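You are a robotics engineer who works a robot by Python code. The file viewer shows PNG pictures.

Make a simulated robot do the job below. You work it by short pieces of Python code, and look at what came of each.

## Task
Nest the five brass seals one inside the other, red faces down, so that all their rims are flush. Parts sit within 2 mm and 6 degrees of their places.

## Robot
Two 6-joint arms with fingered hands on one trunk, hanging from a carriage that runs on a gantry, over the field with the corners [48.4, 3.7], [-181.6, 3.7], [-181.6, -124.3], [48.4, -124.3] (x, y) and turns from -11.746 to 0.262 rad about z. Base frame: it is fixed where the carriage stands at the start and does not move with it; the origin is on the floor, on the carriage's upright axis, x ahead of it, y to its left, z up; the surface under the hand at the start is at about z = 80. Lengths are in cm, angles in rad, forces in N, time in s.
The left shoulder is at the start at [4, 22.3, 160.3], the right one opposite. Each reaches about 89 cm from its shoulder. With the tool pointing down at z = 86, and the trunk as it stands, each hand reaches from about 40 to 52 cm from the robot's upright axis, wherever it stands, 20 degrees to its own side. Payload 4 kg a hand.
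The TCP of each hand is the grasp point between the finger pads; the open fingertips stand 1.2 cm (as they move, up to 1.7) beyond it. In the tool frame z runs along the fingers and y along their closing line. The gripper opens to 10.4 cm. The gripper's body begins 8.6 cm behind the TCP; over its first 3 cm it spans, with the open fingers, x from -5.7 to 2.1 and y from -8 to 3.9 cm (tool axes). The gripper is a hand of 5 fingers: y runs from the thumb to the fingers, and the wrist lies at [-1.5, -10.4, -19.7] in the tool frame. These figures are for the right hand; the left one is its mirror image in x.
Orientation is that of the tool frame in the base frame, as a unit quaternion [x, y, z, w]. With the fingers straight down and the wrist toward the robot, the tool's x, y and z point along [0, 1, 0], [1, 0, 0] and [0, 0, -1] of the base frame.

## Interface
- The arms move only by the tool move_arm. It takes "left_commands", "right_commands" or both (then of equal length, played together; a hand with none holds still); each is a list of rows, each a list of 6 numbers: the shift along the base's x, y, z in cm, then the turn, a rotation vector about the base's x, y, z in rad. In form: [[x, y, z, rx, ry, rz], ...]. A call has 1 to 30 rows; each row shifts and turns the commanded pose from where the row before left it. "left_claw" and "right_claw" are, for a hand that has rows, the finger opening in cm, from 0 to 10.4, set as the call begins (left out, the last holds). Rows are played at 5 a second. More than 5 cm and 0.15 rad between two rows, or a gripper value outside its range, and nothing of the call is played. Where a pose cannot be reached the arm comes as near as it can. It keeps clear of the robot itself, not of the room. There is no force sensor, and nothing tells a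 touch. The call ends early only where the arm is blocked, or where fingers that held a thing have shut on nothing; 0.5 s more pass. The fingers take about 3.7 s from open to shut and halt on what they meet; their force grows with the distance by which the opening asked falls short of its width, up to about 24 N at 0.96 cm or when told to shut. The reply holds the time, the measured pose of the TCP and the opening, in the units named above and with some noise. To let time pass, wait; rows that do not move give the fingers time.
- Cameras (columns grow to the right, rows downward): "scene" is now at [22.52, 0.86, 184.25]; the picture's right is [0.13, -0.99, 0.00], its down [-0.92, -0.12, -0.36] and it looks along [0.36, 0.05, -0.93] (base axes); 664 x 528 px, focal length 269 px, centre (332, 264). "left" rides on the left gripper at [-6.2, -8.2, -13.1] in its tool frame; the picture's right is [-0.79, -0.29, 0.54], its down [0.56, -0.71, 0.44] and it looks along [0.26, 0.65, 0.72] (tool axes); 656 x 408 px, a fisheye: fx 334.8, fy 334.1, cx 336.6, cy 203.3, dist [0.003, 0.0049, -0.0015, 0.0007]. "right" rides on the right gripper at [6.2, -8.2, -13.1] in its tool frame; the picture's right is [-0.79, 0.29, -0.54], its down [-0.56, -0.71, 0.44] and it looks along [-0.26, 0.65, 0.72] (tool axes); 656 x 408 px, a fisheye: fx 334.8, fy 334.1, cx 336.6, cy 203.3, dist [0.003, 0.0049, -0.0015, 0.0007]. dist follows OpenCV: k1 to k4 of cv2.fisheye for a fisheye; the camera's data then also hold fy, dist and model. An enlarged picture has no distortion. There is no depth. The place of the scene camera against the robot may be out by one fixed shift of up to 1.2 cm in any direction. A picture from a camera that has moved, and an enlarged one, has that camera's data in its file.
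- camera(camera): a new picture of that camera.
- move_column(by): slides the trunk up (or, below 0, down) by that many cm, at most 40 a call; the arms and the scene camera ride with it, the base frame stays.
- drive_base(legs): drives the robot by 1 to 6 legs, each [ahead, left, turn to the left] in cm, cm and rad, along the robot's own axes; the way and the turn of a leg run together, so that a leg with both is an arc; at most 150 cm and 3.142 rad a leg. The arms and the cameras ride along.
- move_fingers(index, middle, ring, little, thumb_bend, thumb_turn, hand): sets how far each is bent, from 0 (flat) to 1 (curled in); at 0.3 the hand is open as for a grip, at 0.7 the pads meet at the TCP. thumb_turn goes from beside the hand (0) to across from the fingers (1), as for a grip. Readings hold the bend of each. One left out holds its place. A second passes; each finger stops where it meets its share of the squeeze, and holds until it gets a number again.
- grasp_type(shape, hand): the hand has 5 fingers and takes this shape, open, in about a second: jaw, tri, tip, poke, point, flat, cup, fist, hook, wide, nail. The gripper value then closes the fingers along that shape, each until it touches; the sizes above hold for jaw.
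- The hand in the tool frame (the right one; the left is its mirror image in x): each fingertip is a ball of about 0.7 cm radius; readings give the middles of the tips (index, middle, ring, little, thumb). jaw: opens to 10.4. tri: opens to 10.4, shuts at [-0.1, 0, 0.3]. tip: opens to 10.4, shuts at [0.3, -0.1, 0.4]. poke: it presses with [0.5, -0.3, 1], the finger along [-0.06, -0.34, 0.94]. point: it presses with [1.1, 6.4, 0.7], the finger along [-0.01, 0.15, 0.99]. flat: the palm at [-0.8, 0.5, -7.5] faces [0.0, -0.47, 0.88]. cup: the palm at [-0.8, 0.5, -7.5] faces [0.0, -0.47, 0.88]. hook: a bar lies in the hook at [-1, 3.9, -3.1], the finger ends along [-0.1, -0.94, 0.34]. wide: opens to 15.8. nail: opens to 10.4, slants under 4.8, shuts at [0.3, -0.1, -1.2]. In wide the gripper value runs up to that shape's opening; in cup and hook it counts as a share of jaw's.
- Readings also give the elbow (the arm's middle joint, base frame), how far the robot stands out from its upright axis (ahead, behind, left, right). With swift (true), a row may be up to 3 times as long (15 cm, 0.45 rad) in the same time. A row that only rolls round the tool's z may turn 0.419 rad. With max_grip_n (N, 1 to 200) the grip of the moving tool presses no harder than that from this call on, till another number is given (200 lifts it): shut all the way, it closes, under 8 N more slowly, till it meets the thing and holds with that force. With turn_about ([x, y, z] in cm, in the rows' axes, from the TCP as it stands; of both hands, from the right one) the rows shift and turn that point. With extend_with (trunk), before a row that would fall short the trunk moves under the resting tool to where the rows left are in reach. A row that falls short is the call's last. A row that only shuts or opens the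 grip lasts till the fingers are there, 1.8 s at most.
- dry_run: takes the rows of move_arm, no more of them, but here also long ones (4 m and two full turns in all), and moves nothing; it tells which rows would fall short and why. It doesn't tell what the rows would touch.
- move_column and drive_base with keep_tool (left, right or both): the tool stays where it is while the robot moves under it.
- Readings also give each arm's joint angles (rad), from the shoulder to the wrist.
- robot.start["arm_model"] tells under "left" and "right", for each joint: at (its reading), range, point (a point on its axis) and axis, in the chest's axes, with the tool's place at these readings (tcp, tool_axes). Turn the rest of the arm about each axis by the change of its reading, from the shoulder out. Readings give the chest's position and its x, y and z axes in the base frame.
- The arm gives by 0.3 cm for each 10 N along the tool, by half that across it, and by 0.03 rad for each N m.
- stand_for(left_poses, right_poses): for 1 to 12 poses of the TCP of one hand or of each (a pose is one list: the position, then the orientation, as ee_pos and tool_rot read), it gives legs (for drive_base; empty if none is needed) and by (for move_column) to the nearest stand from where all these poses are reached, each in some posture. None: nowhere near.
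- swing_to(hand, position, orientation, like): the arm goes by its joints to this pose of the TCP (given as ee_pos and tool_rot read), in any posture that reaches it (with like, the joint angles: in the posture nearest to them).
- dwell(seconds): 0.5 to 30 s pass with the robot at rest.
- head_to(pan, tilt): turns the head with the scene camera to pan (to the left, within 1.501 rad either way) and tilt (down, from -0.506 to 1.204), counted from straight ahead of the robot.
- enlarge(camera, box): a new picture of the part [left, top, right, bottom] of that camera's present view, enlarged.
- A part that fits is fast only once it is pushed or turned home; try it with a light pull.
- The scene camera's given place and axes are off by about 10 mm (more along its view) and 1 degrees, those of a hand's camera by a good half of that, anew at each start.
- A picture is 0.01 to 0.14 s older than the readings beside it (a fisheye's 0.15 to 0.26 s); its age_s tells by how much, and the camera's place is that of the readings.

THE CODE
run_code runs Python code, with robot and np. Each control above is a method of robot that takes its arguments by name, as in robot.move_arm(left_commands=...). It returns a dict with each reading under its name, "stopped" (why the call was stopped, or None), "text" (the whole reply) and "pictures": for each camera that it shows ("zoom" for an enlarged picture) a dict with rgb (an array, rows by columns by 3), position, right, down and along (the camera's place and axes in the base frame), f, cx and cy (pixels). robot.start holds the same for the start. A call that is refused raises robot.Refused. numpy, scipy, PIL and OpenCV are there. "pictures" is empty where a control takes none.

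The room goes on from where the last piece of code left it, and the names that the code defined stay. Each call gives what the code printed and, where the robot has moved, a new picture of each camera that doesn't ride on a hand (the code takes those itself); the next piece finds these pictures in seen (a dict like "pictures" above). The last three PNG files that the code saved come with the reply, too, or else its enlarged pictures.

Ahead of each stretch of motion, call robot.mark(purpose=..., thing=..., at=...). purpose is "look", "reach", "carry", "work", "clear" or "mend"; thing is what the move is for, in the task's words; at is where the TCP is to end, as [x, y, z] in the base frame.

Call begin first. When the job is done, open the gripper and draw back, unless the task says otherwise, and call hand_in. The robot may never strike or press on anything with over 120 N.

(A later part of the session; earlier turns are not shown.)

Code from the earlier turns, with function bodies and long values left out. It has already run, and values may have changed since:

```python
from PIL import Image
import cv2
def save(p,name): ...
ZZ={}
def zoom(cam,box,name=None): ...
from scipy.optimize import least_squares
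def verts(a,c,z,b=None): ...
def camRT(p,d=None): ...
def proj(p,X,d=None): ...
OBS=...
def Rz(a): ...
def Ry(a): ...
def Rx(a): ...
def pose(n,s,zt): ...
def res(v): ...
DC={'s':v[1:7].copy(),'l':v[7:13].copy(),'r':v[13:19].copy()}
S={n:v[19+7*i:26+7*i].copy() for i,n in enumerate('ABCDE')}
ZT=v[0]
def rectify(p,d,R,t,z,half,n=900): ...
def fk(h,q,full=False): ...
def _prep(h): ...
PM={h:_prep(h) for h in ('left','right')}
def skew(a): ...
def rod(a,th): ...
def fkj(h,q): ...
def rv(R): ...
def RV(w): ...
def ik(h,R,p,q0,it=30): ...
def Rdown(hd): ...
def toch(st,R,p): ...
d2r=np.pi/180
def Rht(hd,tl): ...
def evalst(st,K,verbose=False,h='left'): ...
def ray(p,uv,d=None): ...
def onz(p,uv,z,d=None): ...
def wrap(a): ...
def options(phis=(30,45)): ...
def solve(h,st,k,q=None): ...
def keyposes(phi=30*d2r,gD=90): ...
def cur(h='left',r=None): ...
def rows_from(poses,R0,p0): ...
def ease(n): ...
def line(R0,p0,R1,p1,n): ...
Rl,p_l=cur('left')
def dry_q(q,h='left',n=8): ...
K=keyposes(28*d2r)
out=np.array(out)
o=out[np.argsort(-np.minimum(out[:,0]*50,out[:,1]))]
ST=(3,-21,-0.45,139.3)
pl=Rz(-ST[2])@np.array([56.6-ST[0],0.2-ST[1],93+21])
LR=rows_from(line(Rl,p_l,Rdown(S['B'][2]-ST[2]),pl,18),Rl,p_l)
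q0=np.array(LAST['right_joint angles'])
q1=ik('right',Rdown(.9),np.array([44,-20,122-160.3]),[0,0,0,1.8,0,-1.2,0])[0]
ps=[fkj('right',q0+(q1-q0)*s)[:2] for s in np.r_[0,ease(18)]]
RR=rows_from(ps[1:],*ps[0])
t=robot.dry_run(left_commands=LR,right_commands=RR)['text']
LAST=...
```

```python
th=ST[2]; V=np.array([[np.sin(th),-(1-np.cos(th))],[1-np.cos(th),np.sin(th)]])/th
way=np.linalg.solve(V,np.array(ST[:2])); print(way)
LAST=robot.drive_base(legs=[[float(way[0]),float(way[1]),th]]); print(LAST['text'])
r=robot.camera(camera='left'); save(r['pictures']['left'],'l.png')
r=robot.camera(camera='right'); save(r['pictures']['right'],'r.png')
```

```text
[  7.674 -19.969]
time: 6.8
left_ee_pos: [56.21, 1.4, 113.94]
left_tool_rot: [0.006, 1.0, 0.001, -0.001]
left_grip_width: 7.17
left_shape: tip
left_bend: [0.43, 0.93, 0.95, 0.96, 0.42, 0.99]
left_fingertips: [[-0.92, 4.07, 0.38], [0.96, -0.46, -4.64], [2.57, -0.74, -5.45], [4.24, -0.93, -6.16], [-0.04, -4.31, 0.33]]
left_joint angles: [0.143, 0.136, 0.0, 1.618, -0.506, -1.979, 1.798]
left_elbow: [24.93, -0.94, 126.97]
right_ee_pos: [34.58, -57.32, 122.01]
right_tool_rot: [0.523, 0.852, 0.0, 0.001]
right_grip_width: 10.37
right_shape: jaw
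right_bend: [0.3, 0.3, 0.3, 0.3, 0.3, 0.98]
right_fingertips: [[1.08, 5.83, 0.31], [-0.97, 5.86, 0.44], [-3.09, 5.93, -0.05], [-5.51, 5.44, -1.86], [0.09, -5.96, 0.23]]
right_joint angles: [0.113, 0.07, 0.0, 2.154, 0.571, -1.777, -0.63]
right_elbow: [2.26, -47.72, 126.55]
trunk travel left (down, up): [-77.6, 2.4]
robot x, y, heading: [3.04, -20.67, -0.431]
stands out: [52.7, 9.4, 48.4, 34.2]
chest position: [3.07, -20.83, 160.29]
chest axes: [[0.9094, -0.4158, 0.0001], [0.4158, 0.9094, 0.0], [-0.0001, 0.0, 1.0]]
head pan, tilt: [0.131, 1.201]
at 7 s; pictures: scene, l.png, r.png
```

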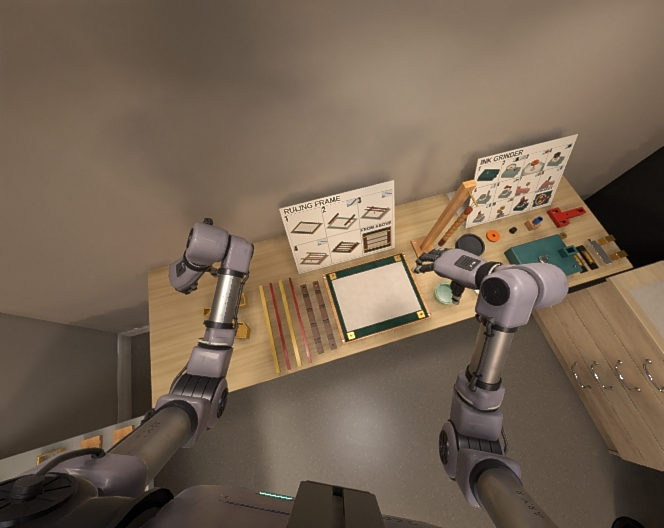

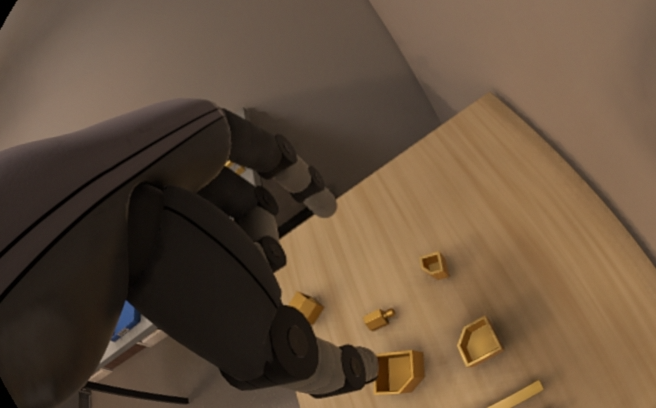

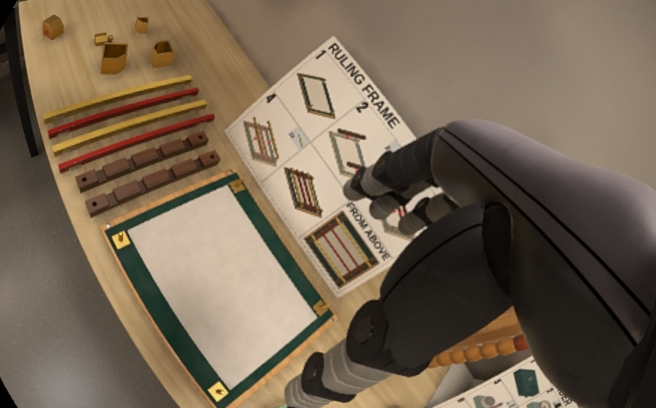

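```python
from scipy.ndimage import map_coordinates, gaussian_filter
G=np.array([4.70,0.86,1.74,4.13,0.42,0.295,0.38,0.08]) # aB, step, cB, hB, floor, w1, w2, chamfer
def dims(n,g=None):
    g=G if g is None else g; i='ABCDE'.index(n)-1
    return g[0]-i*g[1],g[2]-i*g[1]*0.2929,g[3]-i*g[4]
def ring(n,off,z,g=None):
    a,c,h=dims(n,g); return verts(a-2*off,c-0.5858*off,z)
def edges(n,g=None):
    g=G if g is None else g; h=dims(n,g)[2]
    T=ring(n,0,h,g); B=ring(n,0,g[7],g); I=ring(n,g[5],h,g); F=ring(n,g[6],g[4],g); B0=ring(n,g[7],0,g)
    rl=lambda A:np.roll(A,-1,0)
    return np.r_[T,B,B,I,F,B0],np.r_[rl(T),T,rl(B),rl(I),rl(F),rl(B0)]
NRM=np.array([[0,-1,0],[1,0,0],[.70711,.70711,0],[0,1,0],[-1,0,0]])
def hits(n,C,X):
    h=dims(n)[2]; V=ring(n,0.01,0); N=np.r_[NRM,[[0,0,1],[0,0,-1]]]; D=np.r_[(V*NRM).sum(1),h-0.01,0]
    d=X-C; num=D-N@C; den=d@N.T
    with np.errstate(divide='ignore',invalid='ignore'): tt=num/den
    t0=np.where(den<0,tt,-9).max(1); t1=np.where(den>0,tt,9).min(1)
    return (t0<t1)&(t0<0.999)&(t1>0)
def samples(n,R,t,p,d,others=(),kinds=(0,1,2,3,4,5),m=14):
    P0,P1=edges(n); C=R.T@(camRT(p,d)[1]-t); h=dims(n)[2]
    ff=((C-P0[:5])*NRM).sum(1)>0; top=C[2]>h
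    cf=((C-P0[10:15])*(NRM-[0,0,1])).sum(1)>0
    E=[];T=[]
    for e in range(30):
        k,i=divmod(e,5)
        if k not in kinds: continue
        vis=[top or ff[i],ff[i] or ff[i-1],ff[i] and not cf[i],top and n!='E',top and n!='E',cf[i]][k]
        if vis:
            for s in np.linspace(.1,.9,m): E.append(e);T.append(s)
    E=np.array(E,int);T=np.array(T); X=P0[E]+(P1-P0)[E]*T[:,None]; ok=np.ones(len(E),bool)
    fl=E//5==4
    if fl.any():
        Y=X+(C-X)*((h-X[:,2])/(C[2]-X[:,2]))[:,None]; V=ring(n,G[6]+0.12,0)
        ok&=~fl|((Y@NRM.T-(V*NRM).sum(1))<0).all(1)
    W=X@R.T+t
    for (n2,R2,t2) in others: ok&=~hits(n2,R2.T@(camRT(p,d)[1]-t2),(W-t2)@R2)
    return E[ok],T[ok]
def prep(p):
    if 'sm' not in p:
        im=p['rgb'].astype(np.float32); p['sm']=gaussian_filter(im,(1,1,0))
        sat=(p['sm'].max(2)-p['sm'].min(2))/(p['sm'].max(2)+1)
        p['grey']=cv2.dilate(cv2.erode((sat<0.36).astype(np.uint8),np.ones((5,5))),np.ones((11,11)))>0
def pts(n,E,T,R,t,p,d,g=None):
    P0,P1=edges(n,g); X=P0[E]+(P1-P0)[E]*T[:,None]
    u=proj(p,X@R.T+t,d); u2=proj(p,(X+(P1-P0)[E]*0.01)@R.T+t,d); dd=u2-u; dd/=np.linalg.norm(dd,axis=1)[:,None]+1e-12
    return u,np.c_[-dd[:,1],dd[:,0]]
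def samp(im,U): return cv2.remap(im,U[...,0].astype(np.float32),U[...,1].astype(np.float32),cv2.INTER_LINEAR,borderMode=cv2.BORDER_REPLICATE)
def find(n,R,t,p,d,w,others=(),kinds=(0,1,2,3,4,5)):
    prep(p); E,T=samples(n,R,t,p,d,others,kinds); u,N=pts(n,E,T,R,t,p,d); H,W=p['rgb'].shape[:2]
    s=np.arange(-w-1,w+1.01,0.5); Tn=np.c_[N[:,1],-N[:,0]]
    prof=sum(samp(p['sm'],u[:,None]+N[:,None]*s[None,:,None]+Tn[:,None]*k) for k in (-3,-1.5,0,1.5,3))/5
    g=np.linalg.norm(prof[:,2:]-prof[:,:-2],axis=2); s=s[1:-1]
    pk=np.zeros_like(g); pk[:,1:-1]=np.where((g[:,1:-1]>=g[:,2:])&(g[:,1:-1]>=g[:,:-2]),g[:,1:-1],0)
    j=(pk*np.exp(-0.5*(s/(0.7*w))**2)).argmax(1); i=np.arange(len(j)); j=np.clip(j,1,len(s)-2)
    a,b,c=g[i,j-1],g[i,j],g[i,j+1]; off=s[j]+0.5*np.clip(0.5*(a-c)/(a-2*b+c-1e-9),-1,1)
    U=u+N*off[:,None]; ok=(pk[i,j]>1.8)&(U>4).all(1)&(U[:,0]<W-5)&(U[:,1]<H-5)
    Ui=np.clip(U.round().astype(int),0,[W-1,H-1]); ok&=~p['grey'][Ui[:,1],Ui[:,0]]
    wt=np.array([1,1,.4,.8,.6,.4])[E//5]
    return dict(n=n,E=E[ok],T=T[ok],U=U[ok],N=N[ok],w=wt[ok],p=p)
def eres(c,R,t,d,g=None,p=None):
    P0,P1=edges(c['n'],g); X=P0[c['E']]+(P1-P0)[c['E']]*c['T'][:,None]
    return ((proj(p or c['p'],X@R.T+t,d)-c['U'])*c['N']).sum(1)*c['w']
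def coarse(n,R,t,p,d,rng=60,others=(),kinds=(0,1,2,3,4,5)):
    prep(p); E,T=samples(n,R,t,p,d,others,kinds,m=8); u,N=pts(n,E,T,R,t,p,d)
    im=gaussian_filter(p['sm'],(1.5,1.5,0)); g=np.arange(-rng,rng+1,2.); sh=np.stack(np.meshgrid(g,g),-1).reshape(-1,2)
    U=u[None]+sh[:,None]; gr=np.linalg.norm(samp(im,U+N*2)-samp(im,U-N*2),axis=2)*(1-samp(p['grey'].astype(np.float32),U))
    b=sh[np.sqrt(np.minimum(gr,40)).sum(1).argmax()]; Rc,tc=camRT(p,d); z=(t+R[:,2]*dims(n)[2]*.7-tc)@Rc[:,2]
    return t+Rc[:,:2]@b*z/p['f']
def fit(n,R,t,views,ws=(10,6,4,3,2.5),others=(),kinds=(0,1,2,3,4,5),prior=(1.,0.1)):
    R0,t0=R.copy(),t.copy(); cc=np.array([0,0,dims(n)[2]]); x=np.zeros(6)
    def mk(x): Rn=RV(x[3:])@R0; return Rn,t0+R0@cc+x[:3]-Rn@cc
    for w in ws:
        cs=[(find(n,*mk(x),p,d,w,others,kinds),d) for p,d in views]
        f=least_squares(lambda x:np.r_[np.concatenate([eres(c,*mk(x),d) for c,d in cs]),x[:3]/prior[0],x[3:]/prior[1]],x,loss='cauchy',f_scale=max(0.7,w/4)); x=f.x
    R,t=mk(x); return R,t,[c for c,d in cs],np.median(np.abs(f.fun[:-6]))
def draw(p,d,items,name=None):
    im=p['rgb'].copy()
    for it in items:
        n,R,t=it; E,T=samples(n,R,t,p,d,m=12); u,_=pts(n,E,T,R,t,p,d)
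        for a in u: cv2.circle(im,(int(round(a[0]*8)),int(round(a[1]*8))),8,(0,255,255),-1,cv2.LINE_AA,3)
    if name: Image.fromarray(im).save(name)
    return im
def shot(cam,full,items,d=None,pad=10,minw=60):
    X=np.concatenate([np.r_[ring(n,0,0),ring(n,0,dims(n)[2])]@R.T+t for n,R,t in items]); u=proj(full,X,d)
    c=(u.min(0)+u.max(0))/2; hw=max((u.max(0)-u.min(0)).max()/2+pad,minw/2); H,W=full['rgb'].shape[:2]
    box=[max(0,c[0]-hw),max(0,c[1]-hw),min(W,c[0]+hw),min(H,c[1]+hw)]
    return zoom(cam,[int(round(b)) for b in box])
def tile(ims,name,cols=3,sz=520):
    ims=[cv2.resize(i,None,fx=sz/max(i.shape[:2]),fy=sz/max(i.shape[:2]),interpolation=cv2.INTER_AREA) for i in ims]
    rows=-(-len(ims)//cols); o=np.zeros((rows*sz,min(cols,len(ims))*sz,3),np.uint8)
    for k,i in enumerate(ims): o[k//cols*sz:k//cols*sz+i.shape[0],k%cols*sz:k%cols*sz+i.shape[1]]=i
    Image.fromarray(o).save(name)
PO={n:pose(n,np.r_[S[n][:3],dims(n)[0],0,0,0],ZT) for n in 'ABCDE'}
full=robot.camera(camera='left')['pictures']['left']
V1={}; ims=[]
for n in 'ABCDE':
    p=shot('left',full,[(n,*PO[n])],DC['l'],pad=14); R,t=PO[n]; t=coarse(n,R,t,p,DC['l'],90)
    R,t,cs,e=fit(n,R,t,[(p,DC['l'])]); V1[n]=cs[0]; print(n,t,t-PO[n][1],rv(R@PO[n][0].T),e,len(cs[0]['E']),p['position'],p['along'])
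    ims.append(draw(p,DC['l'],[(n,R,t)]))
tile(ims,'a.png')
```

```text
A [46.27   1.497 80.499] [ 0.899 -0.061  0.144] [-0.007 -0.002  0.002] 0.14623061896051576 216 [ 62.32  -6.77 126.98] [-0.25   0.651 -0.716]
B [57.561  0.217 80.567] [ 0.887 -0.033  0.212] [-0.009 -0.004  0.002] 0.09179082079808705 237 [ 62.32  -6.77 126.98] [-0.25   0.651 -0.716]
C [33.343 17.093 82.64 ] [ 1.039 -0.256  0.364] [-0.016 -0.006  0.005] 0.20835708238942896 178 [ 62.32  -6.77 126.98] [-0.25   0.651 -0.716]
D [56.996 12.782 80.629] [ 0.856 -0.143  0.273] [-0.015 -0.005  0.002] 0.3291625194175647 247 [ 62.32  -6.77 126.98] [-0.25   0.651 -0.716]
E [44.384 10.33  82.347] [ 1.183 -0.404  0.932] [0.009 0.001 0.006] 0.29694678775632155 163 [ 62.32  -6.77 126.98] [-0.25   0.651 -0.716]
at 7 s; pictures: a.png
```

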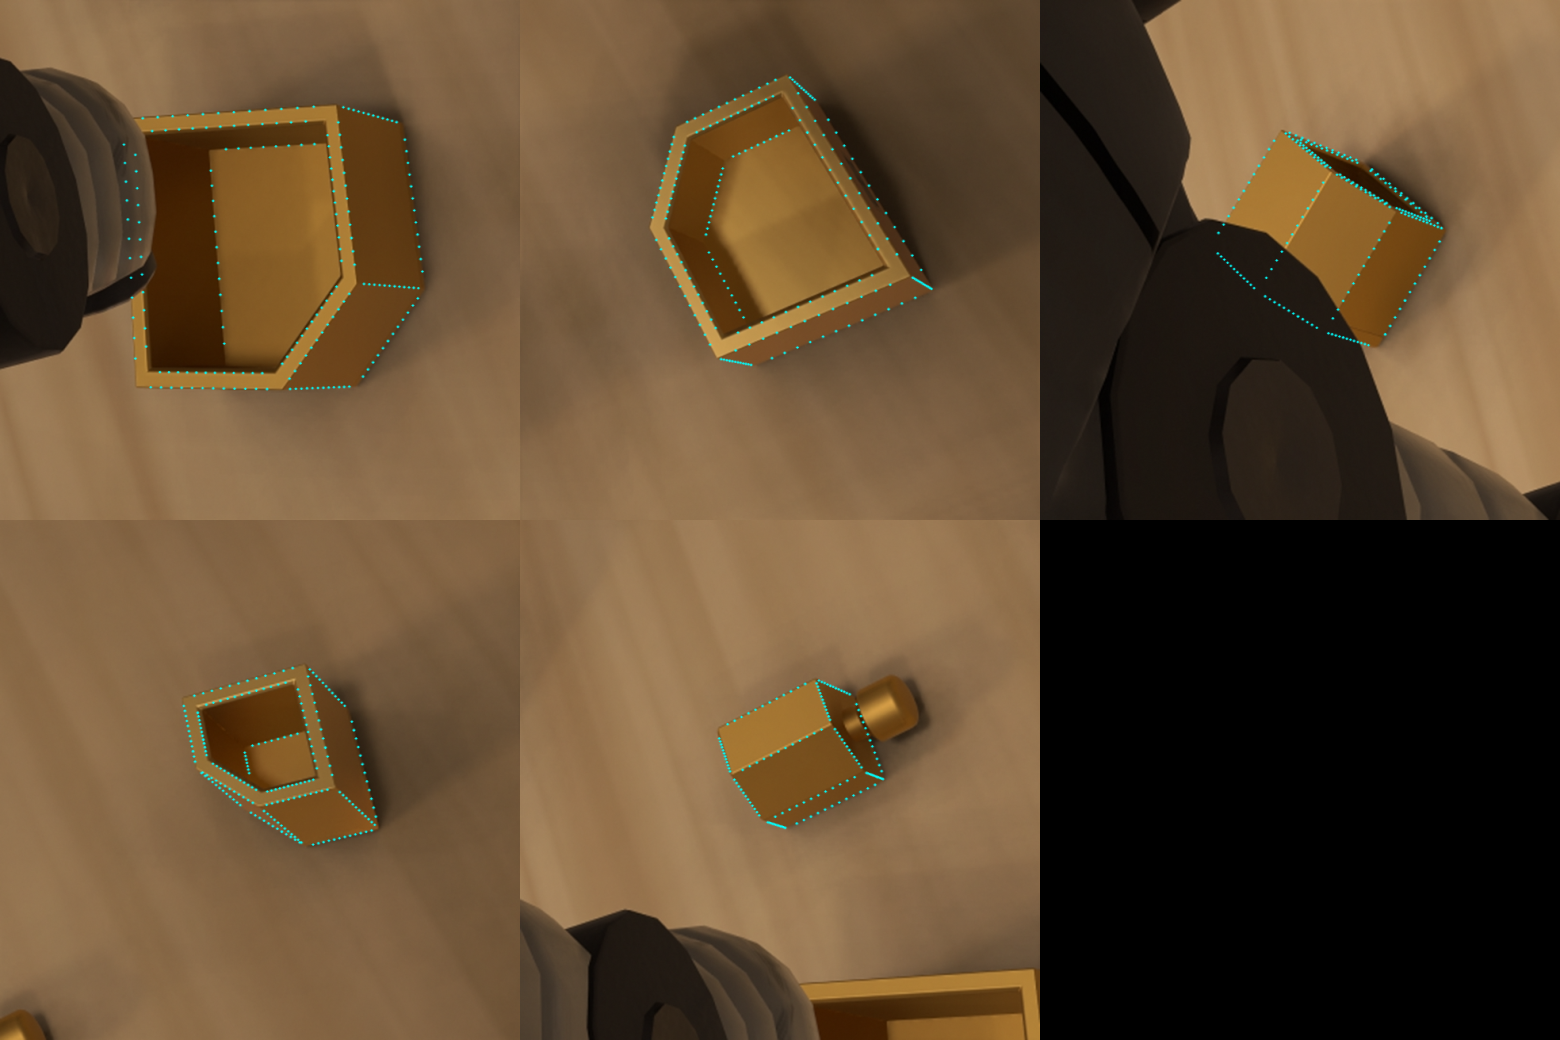

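```python
OB=[]  # (station, cam, corr)
for n in 'ABCDE': OB.append(('l1','l',V1[n]))
for k in OBS:
    n=k[1]; R,t,cs,e=fit(n,*PO[n],[(ZZ[k],DC[k[0]])],ws=(5,4,3,2.5)); OB.append((k[0]+'0',k[0],cs[0]))
def survey(cam,station,names,pad=14,rng=90,name='a.png',minw=60):
    full=robot.camera(camera=cam)['pictures'][cam]; ims=[full['rgb']]; d=DC[cam[0]]
    for n in names:
        p=shot(cam,full,[(n,*PO[n])],d,pad=pad,minw=minw); R,t=PO[n]; ot=[(m,*PO[m]) for m in PO if m!=n]; t=coarse(n,R,t,p,d,rng,ot)
        R,t,cs,e=fit(n,R,t,[(p,d)],others=ot); OB.append((station,cam[0],cs[0])); print(n,t,t-PO[n][1],rv(R@PO[n][0].T),round(e,2),len(cs[0]['E']))
        ims.append(draw(p,d,[(n,R,t)]))
    tile(ims,name)
LAST=robot.move_column(by=-21); print(LAST['text'])
survey('left','l2','BDE')
survey('right','r2','ABCD',name='b.png')
```

```text
time: 10.0
left_ee_pos: [56.2, 1.48, 92.9]
left_tool_rot: [0.006, 1.0, 0.001, -0.001]
left_grip_width: 7.17
left_shape: tip
left_bend: [0.43, 0.93, 0.95, 0.96, 0.42, 0.99]
left_fingertips: [[-0.92, 4.07, 0.38], [0.96, -0.46, -4.64], [2.57, -0.74, -5.45], [4.24, -0.93, -6.16], [-0.04, -4.31, 0.33]]
left_joint angles: [0.145, 0.136, 0.0, 1.618, -0.504, -1.979, 1.798]
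left_elbow: [25.03, -1.0, 105.93]
right_ee_pos: [34.57, -57.3, 101.07]
right_tool_rot: [0.523, 0.852, 0.0, 0.0]
right_grip_width: 10.37
right_shape: jaw
right_bend: [0.3, 0.3, 0.3, 0.3, 0.3, 0.98]
right_fingertips: [[1.08, 5.83, 0.31], [-0.97, 5.86, 0.44], [-3.09, 5.93, -0.05], [-5.51, 5.44, -1.86], [0.09, -5.96, 0.23]]
right_joint angles: [0.113, 0.07, 0.0, 2.154, 0.571, -1.777, -0.63]
right_elbow: [2.43, -47.82, 105.18]
trunk travel left (down, up): [-56.6, 23.4]
robot x, y, heading: [2.71, -20.94, -0.426]
stands out: [52.7, 9.4, 48.4, 34.2]
chest position: [3.02, -20.89, 139.29]
chest axes: [[0.9092, -0.4163, 0.0], [0.4163, 0.9092, 0.0], [0.0, 0.0, 1.0]]
head pan, tilt: [0.131, 1.201]
B [57.623  0.149 80.533] [ 0.95  -0.102  0.178] [-0.006  0.001  0.002] 0.24 234
D [57.087 12.604 80.711] [ 0.947 -0.321  0.355] [-0.008 -0.    -0.   ] 0.32 231
E [44.242 10.493 81.609] [ 1.041 -0.241  0.194] [-0.035 -0.012  0.01 ] 0.3 113
A [45.585  0.322 80.594] [ 0.214 -1.235  0.238] [-0.     0.005  0.018] 0.31 100
B [56.953 -0.579 80.289] [ 0.279 -0.829 -0.066] [-0.006  0.008  0.011] 0.12 61
Traceback (most recent call last):
  File "code20", line 15, in <module>
    survey('right','r2','ABCD',name='b.png')
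    ~~~~~~^^^^^^^^^^^^^^^^^^^^^^^^^^^^^^^^^^
  File "code20", line 9, in survey
    p=shot(cam,full,[(n,*PO[n])],d,pad=pad,minw=minw); R,t=PO[n]; ot=[(m,*PO[m]) for m in PO if m!=n]; t=coarse(n,R,t,p,d,rng,ot)
  File "code19", line 89, in shot
    return zoom(cam,[int(round(b)) for b in box])
  File "code3", line 4, in zoom
    r=robot.enlarge(camera=cam,box=box); p=r['pictures']['zoom']
Refused: -26 is not a number from 0 to 408
at 10 s; pictures: scene, a.png
```

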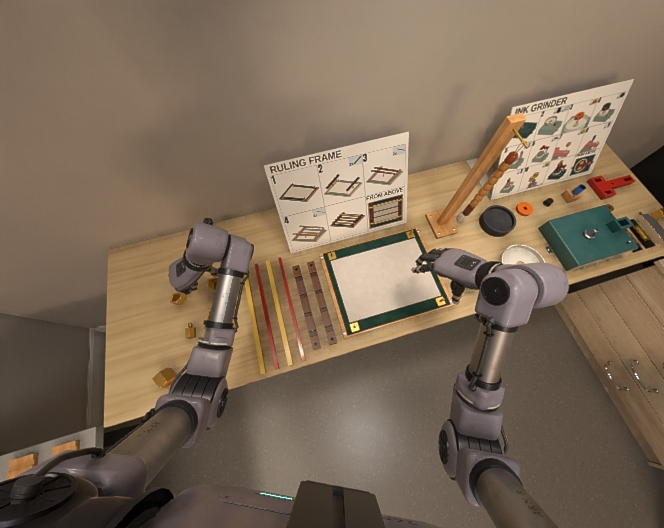

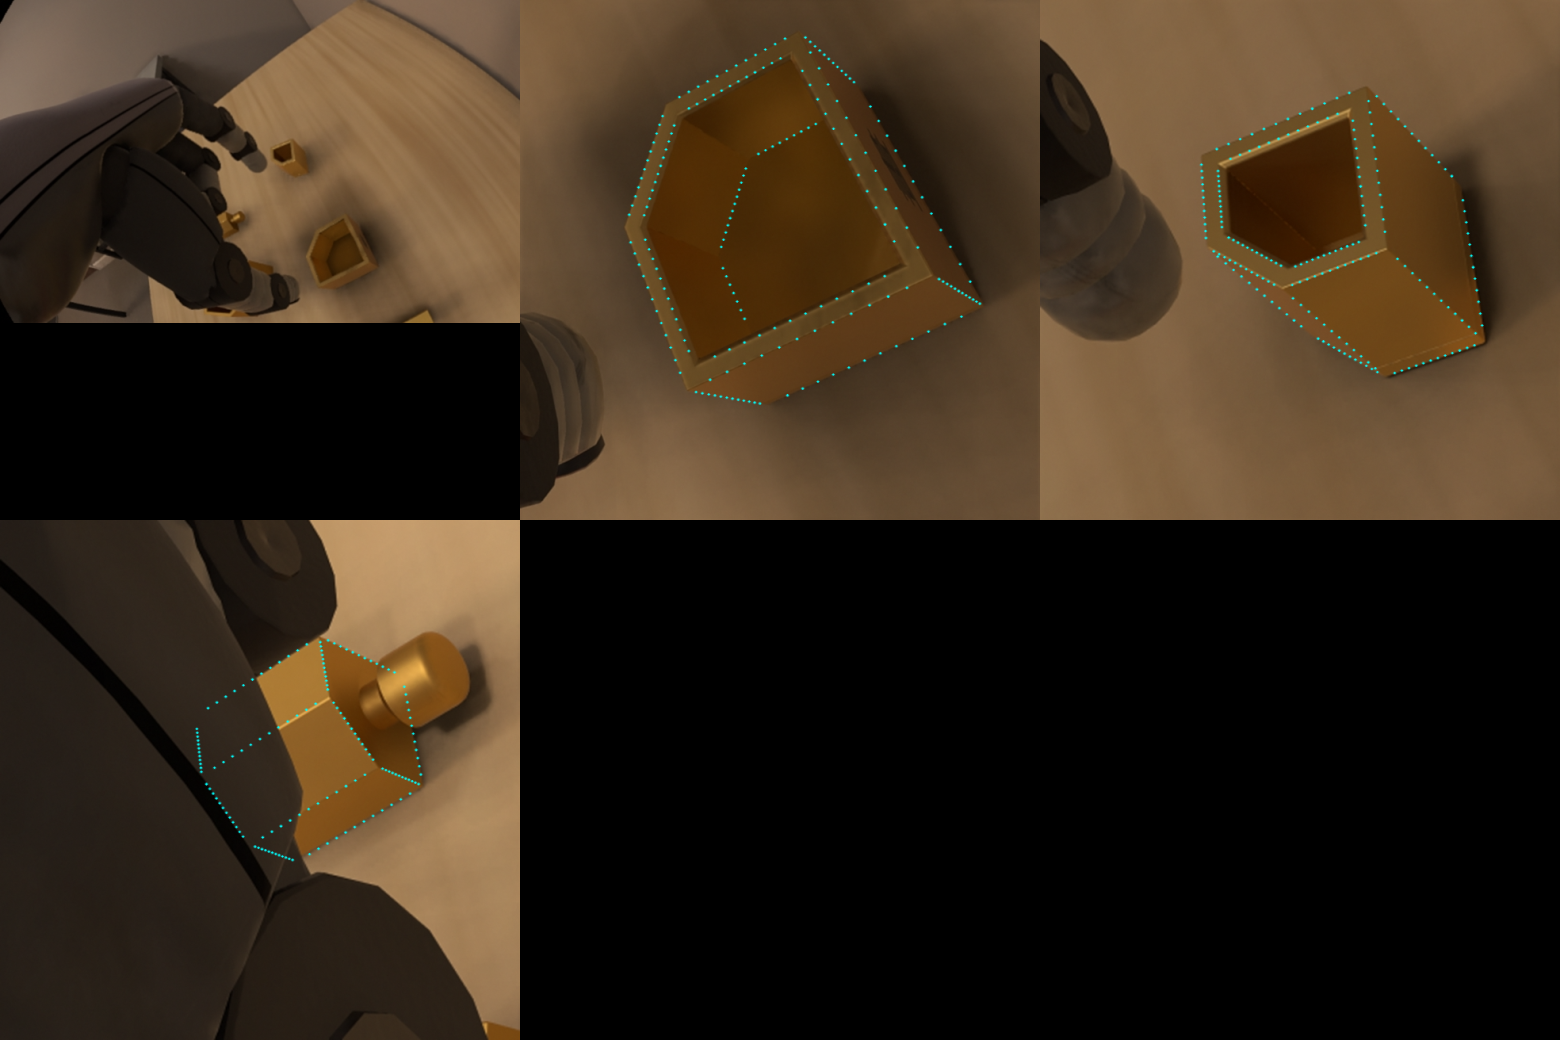

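```python
OB=[o for o in OB if o[0]!='r2']
XY={n:S[n][:3].copy() for n in 'ABCDE'}
def bundle(OB,verbose=True):
    global G,ZT
    sts=sorted({o[0] for o in OB})
    def un(v):
        return v[:8],v[8],{n:v[9+3*i:12+3*i] for i,n in enumerate('ABCDE')},{c:v[24+6*i:30+6*i] for i,c in enumerate('slr')},v[42:45],{s:v[45+6*i:51+6*i] for i,s in enumerate(sts)}
    def res(v):
        g,zt,xy,dc,bo,sd=un(v); out=[]
        for s,c,co in OB:
            n=co['n']; R,t=pose(n,np.r_[xy[n],dims(n,g)[0],0,0,0],zt)
            if s[1:]=='0': R=Rz(bo[2])@R; t=Rz(bo[2])@t+[bo[0],bo[1],0]
            r=eres(co,R,t,dc[c]+sd[s],g); out.append(np.sign(r)*np.sqrt(np.log1p((r/0.7)**2))*0.7/1.0)
        out+=[dc['s'][:3]/1.0,dc['s'][3:]/0.012,bo/[.1,.1,.002]]
        for c in 'lr': out+=[dc[c][:3]/0.4,dc[c][3:]/0.007]
        for s in sts: out+=[sd[s][:3]/0.06,sd[s][3:]/0.002]
        return np.concatenate(out)
    v0=np.r_[G,ZT,np.concatenate([XY[n] for n in 'ABCDE']),DC['s'],DC['l'],DC['r'],np.zeros(3+6*len(sts))]
    # quadratic first
    def res2(v):
        r=res(v); m=sum(len(o[2]['E']) for o in OB); r[:m]=np.sign(r[:m])*np.sqrt(np.expm1((r[:m]/0.7)**2))*0.7; return r
    v0=least_squares(res2,v0,max_nfev=8).x
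    f=least_squares(res,v0,max_nfev=25); g,zt,xy,dc,bo,sd=un(f.x); sg=un(np.sqrt(np.diag(np.linalg.inv(f.jac.T@f.jac))))
    G=g.copy(); ZT=zt; XY.update(xy); DC.update(dc)
    print('cost',f.cost,len(f.fun),'G',g,sg[0],'zt',zt,sg[1]); print(xy,sg[2]['A']); print(dc,sg[3]['l'],bo); print(sd)
bundle(OB)
PO={n:pose(n,np.r_[XY[n],dims(n)[0],0,0,0],ZT) for n in 'ABCDE'}
def drawtips(im,p,d,r=None):
    r=r or LAST; R,t=cur('left',r)
    for k in (0,4):
        X=R@np.array(r['left_fingertips'][k])+t; Rc,tc=camRT(p,d); v=(X-tc)/np.linalg.norm(X-tc); a=np.cross(v,[0,0,1]); a/=np.linalg.norm(a); b=np.cross(v,a)
        an=np.linspace(0,6.283,40); u=proj(p,np.r_[X+0.7*(np.outer(np.cos(an),a)+np.outer(np.sin(an),b)),[X]],d)
        for q in u: cv2.circle(im,(int(q[0]),int(q[1])),1,(255,0,0),-1)
    return im
p=zoom('left',[270,140,370,240]); p2=zoom('left',[300,308,400,408])
tile([drawtips(p['rgb'].copy(),p,DC['l']),drawtips(p2['rgb'].copy(),p2,DC['l'])],'a.png',sz=656)
```

```text
cost 335.12038585208506 3967 G [4.725 0.859 1.743 4.152 0.414 0.306 0.391 0.034] [0.016 0.003 0.006 0.016 0.003 0.001 0.003 0.008] zt 80.36360422930933 0.3070006920596201
{'A': array([45.757,  1.913, -1.923]), 'B': array([57.071,  0.654,  1.544]), 'C': array([32.597, 17.661,  0.558]), 'D': array([56.47 , 13.345,  2.847]), 'E': array([43.542, 11.078, -0.047])} [0.133 0.141 0.004]
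{'s': array([-1.21 ,  0.914, -1.716,  0.008, -0.015, -0.005]), 'l': array([ 0.024, -0.074,  1.   ,  0.001, -0.003, -0.007]), 'r': array([-0.095, -0.447, -0.501,  0.003, -0.001,  0.003])} [0.187 0.17  0.214 0.003 0.002 0.003] [-0.04  -0.015 -0.001]
{'l0': array([-0.002, -0.021,  0.008, -0.002,  0.003, -0.001]), 'l1': array([ 0.06 ,  0.076, -0.078,  0.002, -0.002, -0.   ]), 'l2': array([-0.057, -0.056,  0.092, -0.   , -0.   ,  0.001]), 'r0': array([-0.002, -0.01 , -0.011,  0.   , -0.   ,  0.   ]), 's0': array([-0.004,  0.003, -0.006,  0.   , -0.   , -0.   ])}
at 10 s; pictures: a.png
```

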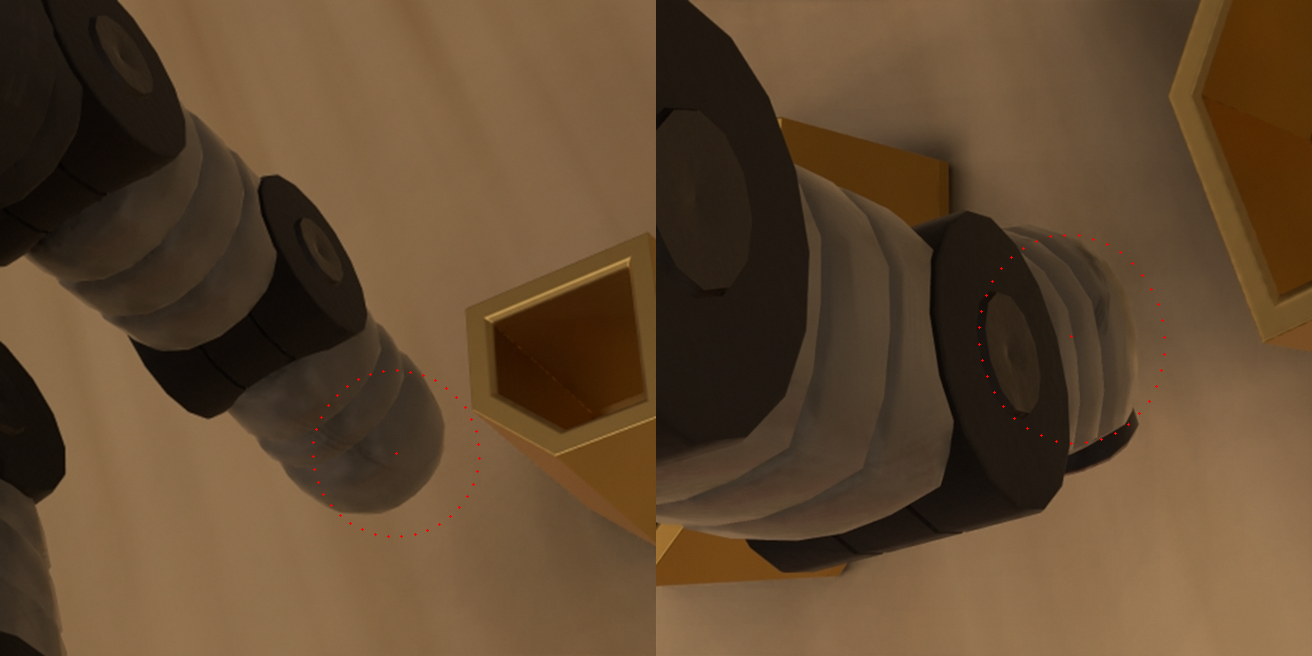

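```python
def brief(r): print('t',r['time'],'stop',r['stopped'],r['left_ee_pos'],r['left_tool_rot'],'w',r['left_grip_width'],r['left_fingertips'][0],r['left_fingertips'][4],r['left_joint angles'],r['chest position'][2])
def go(poses,**kw):
    global LAST
    LAST=robot.move_arm(left_commands=rows_from(poses,*cur()),**kw); brief(LAST); return LAST
def goto(R,p,n,**kw): return go(line(*cur(),R,p,n),**kw)
def rel(rows,**kw):
    global LAST
    LAST=robot.move_arm(left_commands=[[float(x) for x in r] for r in rows],**kw); brief(LAST); return LAST
R,t=PO['B']; pg=R@np.array([0.1,0.38,dims('B')[2]-0.35])+t
robot.mark(purpose='reach',thing='second-largest brass seal',at=list(map(float,pg)))
R0,p0=cur(); Rg=Rdown(XY['B'][2]); ps=line(R0,p0,Rg,pg,7)
ps=[(Rk,np.r_[p0[:2]+(pg-p0)[:2]*min(1,(i+1)/4),pk[2]]) for i,(Rk,pk) in enumerate(ps)]
go(ps,left_claw=6.4)
survey('left','l3','BD',rng=50)
```

```text
t 11.6 stop None [56.88, 0.73, 83.91] [0.014, 1.0, 0.001, 0.002] w 6.6 [-0.86, 3.77, 0.47] [0.05, -3.97, 0.35] [0.147, 0.098, 0.0, 1.339, -0.508, -1.724, 1.93] 139.29
B [57.074  0.52  79.749] [ 0.003 -0.134 -0.615] [-0.003 -0.006 -0.006] 0.27 197
D [56.543 13.122 79.78 ] [ 0.073 -0.224 -0.583] [-0.006 -0.006 -0.003] 0.33 131
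at 12 s; pictures: scene, a.png
```

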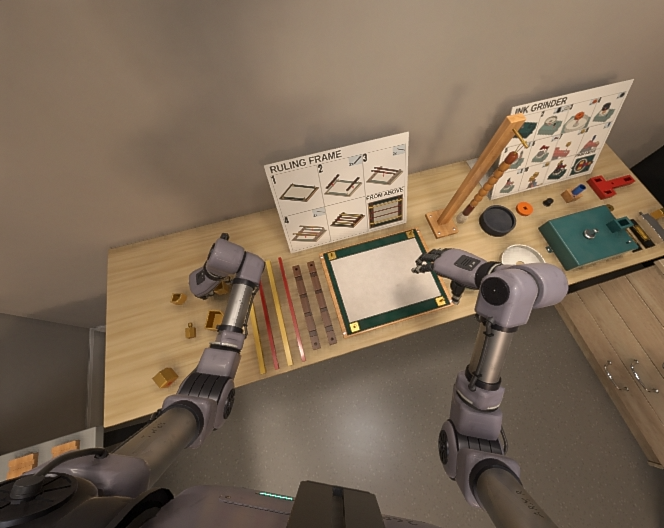

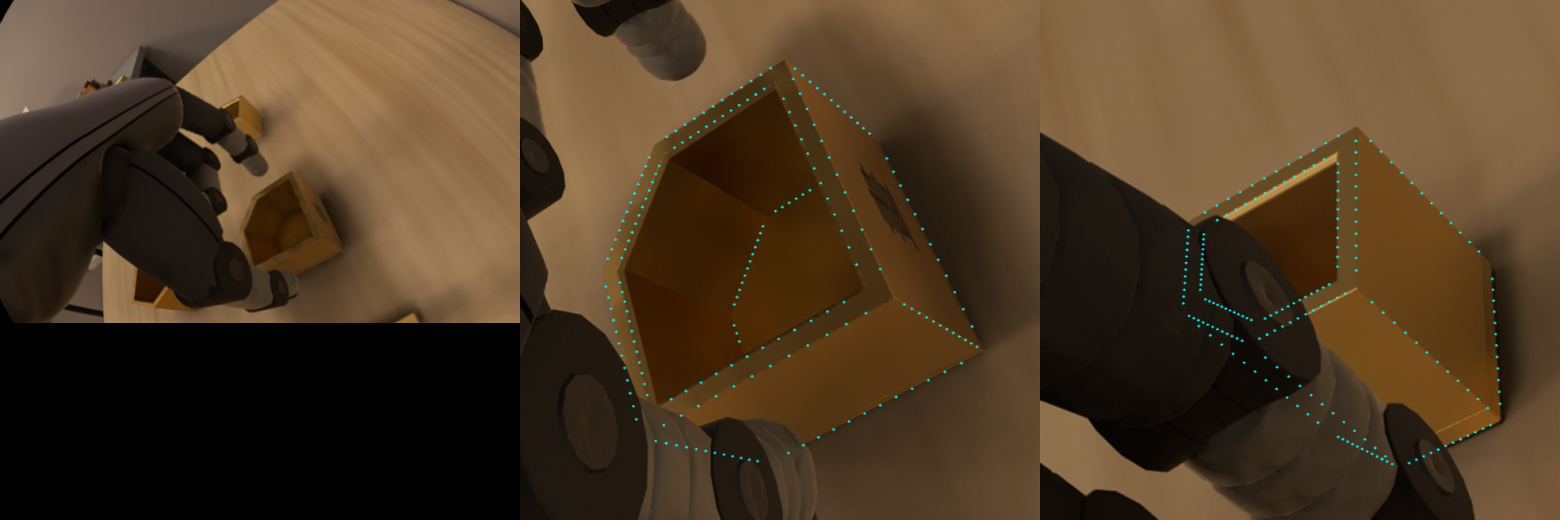

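```python
OB=[o for o in OB if o[0]!='l3']
r=robot.camera(camera='left'); print(r['text']); print({k:v for k,v in r['pictures']['left'].items() if k!='rgb'}, pg)
survey('left','l3','BD',rng=50)
```

```text
taken
{'position': array([62.67, -7.63, 97.22]), 'right': array([ 0.782, -0.308, -0.541]), 'down': array([-0.576, -0.689, -0.44 ]), 'along': array([-0.237,  0.656, -0.717]), 'f': 334.8, 'cx': 336.6, 'cy': 203.3, 'fy': 334.1, 'dist': array([ 0.003,  0.005, -0.002,  0.001]), 'model': 'fisheye', 'age_s': 0.229} [56.694  0.764 84.165]
B [57.074  0.519 79.75 ] [ 0.003 -0.135 -0.613] [-0.003 -0.007 -0.006] 0.24 191
D [56.543 13.127 79.779] [ 0.073 -0.218 -0.584] [-0.004 -0.007 -0.003] 0.26 131
at 12 s; pictures: a.png
```

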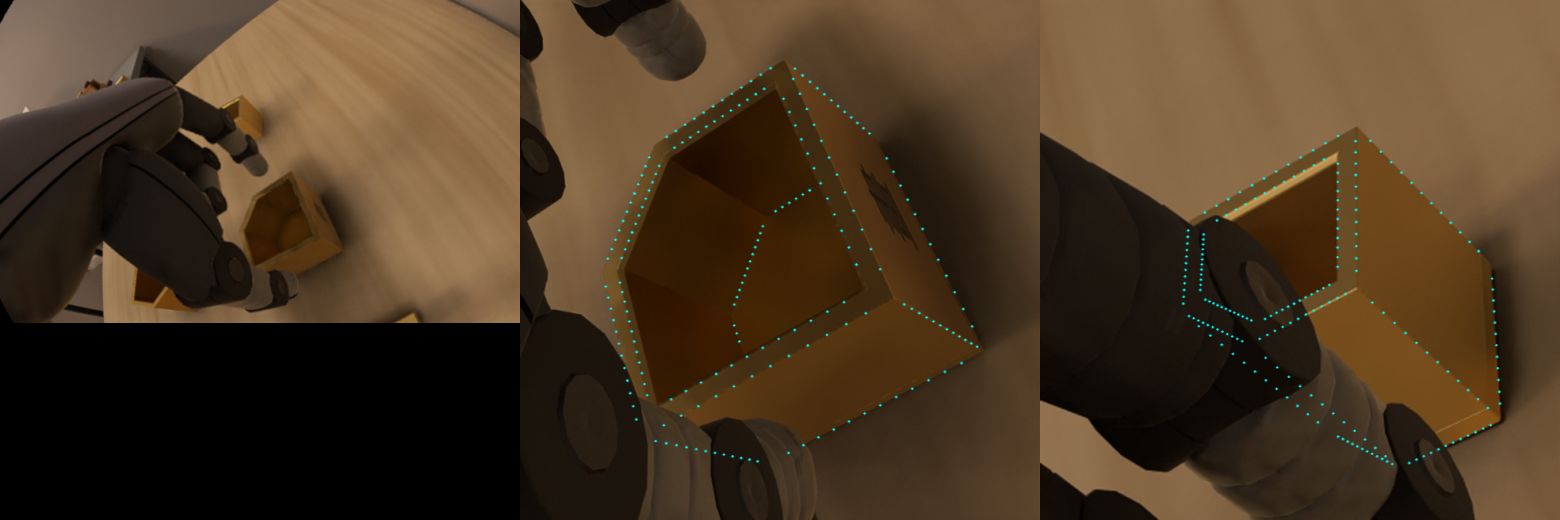

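```python
OB=[o for o in OB if o[0]!='l3']
LAST=robot.dwell(seconds=0.5); brief(LAST)
survey('left','l3','BD',rng=50)
full=robot.camera(camera='right')['pictures']['right']; save(full,'r.png')
u=proj(full,pg+[0,0,2],DC['r'])[0]; print(u)
p=zoom('right',[int(u[0]-45),0,int(u[0]+45),int(max(u[1],0)+45)]); im=draw(p,DC['r'],[('B',*PO['B'])]); Image.fromarray(drawtips(im,p,DC['r'])).save('b.png')
```

```text
t 12.1 stop None [56.89, 0.72, 83.95] [0.014, 1.0, 0.001, 0.003] w 6.6 [-0.86, 3.77, 0.47] [0.05, -3.97, 0.35] [0.145, 0.098, 0.0, 1.342, -0.508, -1.724, 1.929] 139.29
B [57.032  0.527 80.474] [-0.038 -0.127  0.11 ] [-0.002 -0.002 -0.   ] 0.23 179
D [56.446 13.136 80.516] [-0.024 -0.21   0.153] [-0.006 -0.002  0.001] 0.25 112
[186.8   -40.128]
at 12 s; pictures: scene, a.png, r.png, b.png
```

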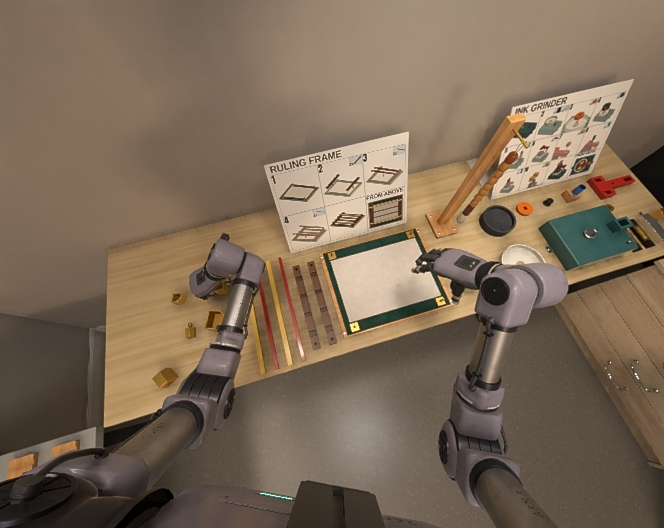

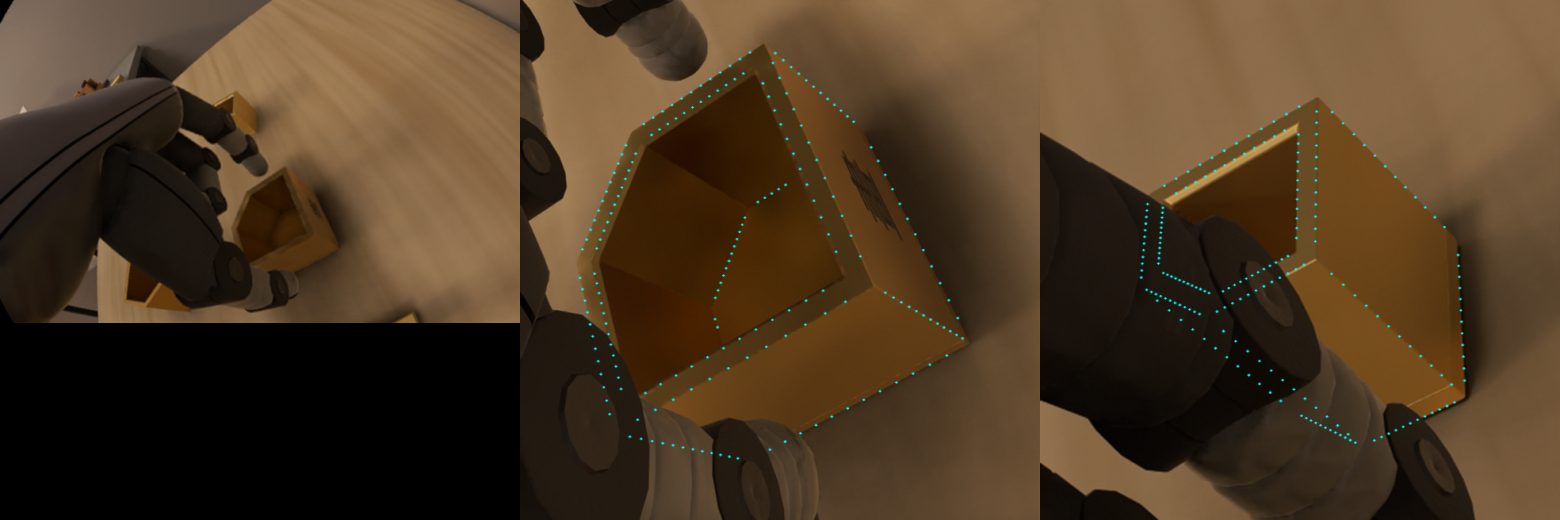

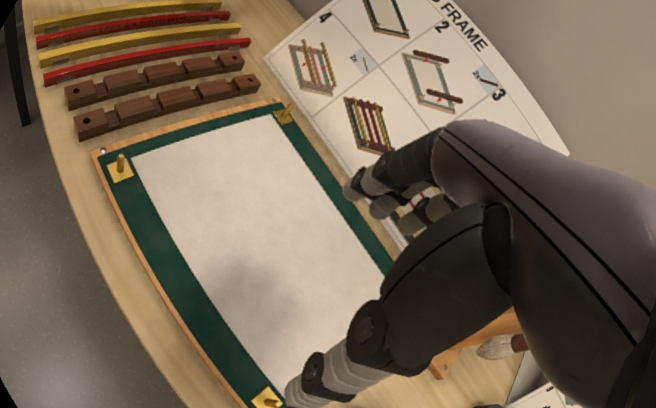

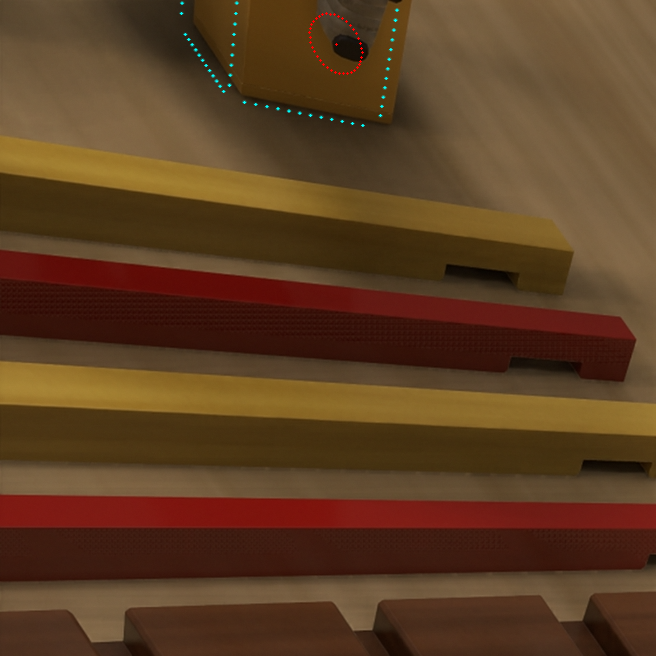

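```python
Z6=[0,0,0,0,0,0]
rel([[-0.1,0,0.3,0,0,0],Z6,Z6,Z6,Z6,Z6,Z6,Z6],left_claw=3.5)
def look(items,rng=50,name='a.png',pad=14,kinds=None,docoarse=True):
    full=robot.camera(camera='left')['pictures']['left']; d=DC['l']; ims=[full['rgb']]; out={}
    for n,R,t in items:
        p=shot('left',full,[(n,R,t)],d,pad=pad); ot=[(m,*out.get(m,(Rm,tm))) for m,Rm,tm in items if m!=n]
        kd=(kinds or {}).get(n,(0,1,2,3,4,5))
        t1=coarse(n,R,t,p,d,rng,ot,kd) if docoarse else t
        R1,t1,cs,e=fit(n,R,t1,[(p,d)],others=ot,kinds=kd,ws=(20,14,10,6,4,3,2.5)); out[n]=(R1,t1); CO[n]=cs[0]
        print(n,t1,'d',t1-t,'rot',rv(R1@R.T),'e',round(e,2),len(cs[0]['E']))
        ims.append(drawtips(draw(p,d,[(n,R1,t1)]),p,d))
    tile(ims,name,sz=600); return out
CO={}
o=look([('B',*PO['B'])])
```

```text
t 14.3 stop None [56.71, 0.68, 84.29] [0.014, 1.0, 0.001, 0.003] w 3.93 [-0.82, 2.52, 0.39] [0.09, -3.08, 0.27] [0.141, 0.094, 0.0, 1.351, -0.511, -1.73, 1.927] 139.29
B [57.05   0.678 80.17 ] d [-0.02   0.024 -0.193] rot [-0.007 -0.011 -0.048] e 0.46 153
at 14 s; pictures: scene, a.png
```

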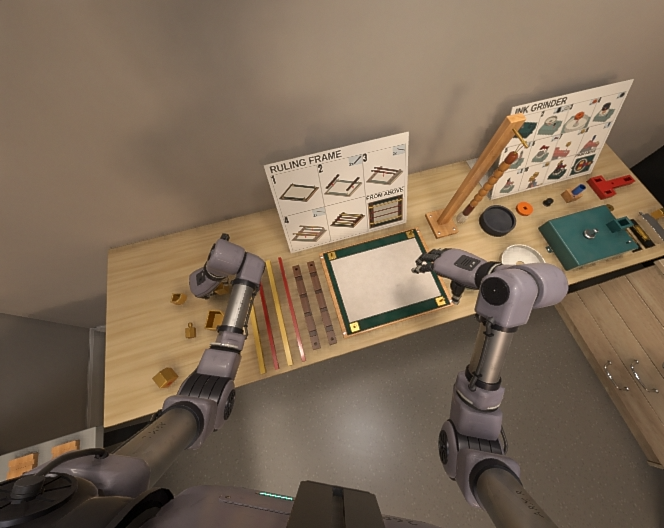

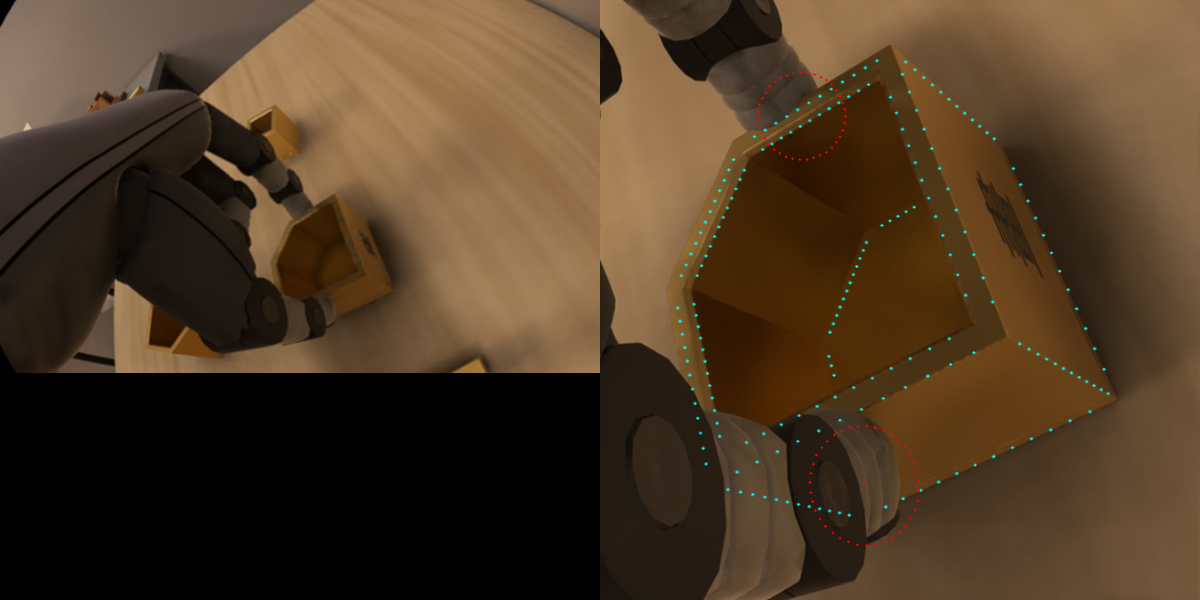

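```python
rng_=np.random.default_rng(0)
def score(n,R,t,p,d,ot,kd):
    c=find(n,R,t,p,d,2.5,ot,kd); r=eres(c,R,t,d)/c['w']; return (c['w']*np.exp(-0.5*(r/0.8)**2)).sum()
def rfit(n,R,t,p,d,ot=(),kd=(0,1,2,3,4,5),rng=50,N=14,sr=0.04):
    best=None; cc=np.array([0,0,dims(n)[2]*.7]); vd=t-camRT(p,d)[1]; vd/=np.linalg.norm(vd)
    for k in range(N):
        if k<N//2:
            R1=RV(rng_.normal(size=3)*sr*(k>0))@R; t1=t+R@cc-R1@cc+vd*rng_.normal()*0.3*(k>0); t1=coarse(n,R1,t1,p,d,rng,ot,kd); ws=(14,10,6,4,3,2.5)
        else:
            Rb,tb=best[1:3]; R1=RV(rng_.normal(size=3)*0.02)@Rb; t1=tb+Rb@cc-R1@cc+vd*rng_.normal()*0.35+rng_.normal(size=3)*0.04; ws=(10,7,5,4,3,2.5)
        try: R1,t1,cs,e=fit(n,R1,t1,[(p,d)],others=ot,kinds=kd,ws=ws)
        except Exception as ex: continue
        sc=score(n,R1,t1,p,d,ot,kd)
        if best is None or sc>best[0]: best=(sc,R1,t1,cs[0],e)
    return best
def look(items,rng=50,name='a.png',pad=14,kinds=None,sr=0.04):
    global FULL
    full=FULL=robot.camera(camera='left')['pictures']['left']; d=DC['l']; ims=[full['rgb']]; out={}
    for n,R,t in items:
        p=shot('left',full,[(n,R,t)],d,pad=pad); ot=[(m,*out.get(m,(Rm,tm))) for m,Rm,tm in items if m!=n]
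        kd=(kinds or {}).get(n,(0,1,2,3,4,5))
        sc,R1,t1,CO[n],e=rfit(n,R,t,p,d,ot,kd,rng,sr=sr); out[n]=(R1,t1)
        print(n,t1,'d',t1-t,'rot',rv(R1@R.T),'e',round(e,2),len(CO[n]['E']),'score',round(sc))
        ims.append(drawtips(draw(p,d,[(n,R1,t1)]),p,d))
    tile(ims,name,sz=600); return out
CT=np.array([-6.2,-8.2,-13.1])
o=look([('B',*o['B'])])
def inhand(P): R,p=cur(); return R.T@P[0],R.T@(P[1]-p)
def toolfor(H,Rs,ts): R=Rs@H[0].T; return R,ts-R@H[1]
H=inhand(o['B']); print(H)
ST=(3.04,-20.87,-0.429,139.29)
def check(ps,verbose=True):
    q=np.array(LAST['left_joint angles']); Q=[q]
    for R,p in ps:
        q,e,sv,_=ik('left',*toch(ST,R,p),q); Q.append(q)
    Q=np.array(Q); print('qmin',Q.min(0),'qmax',Q.max(0),'step',np.abs(np.diff(Q,axis=0)).max(0),'end',Q[-1])
    rows=np.array(rows_from(ps,*cur())); print('max row',np.linalg.norm(rows[:,:3],axis=1).max(),np.linalg.norm(rows[:,3:],axis=1).max(),len(rows))
    t=robot.dry_run(left_commands=rows.tolist())['text'].split('\n')[0]; print(t); return 'short' not in t
def sm(s): s=np.clip(s,0,1); return 3*s**2-2*s**3
RA,tA=PO['A']; hA=dims('A')[2]
Rt,pt=toolfor(H,RA,tA+[0,0,hA+1.2]); print(Rt,pt)
```

```text
B [57.113  0.552 80.537] d [ 0.063 -0.126  0.367] rot [ 0.006  0.008 -0.   ] e 0.32 178 score 103
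(array([[-0.047,  0.999, -0.003],
       [ 0.999,  0.047,  0.004],
       [ 0.004, -0.002, -1.   ]]), array([-0.384, -0.124,  3.755]))
[[ 0.954 -0.301 -0.004]
 [-0.301 -0.954 -0.003]
 [-0.003  0.004 -1.   ]] [46.101  1.69  89.883]
at 14 s; pictures: a.png
```

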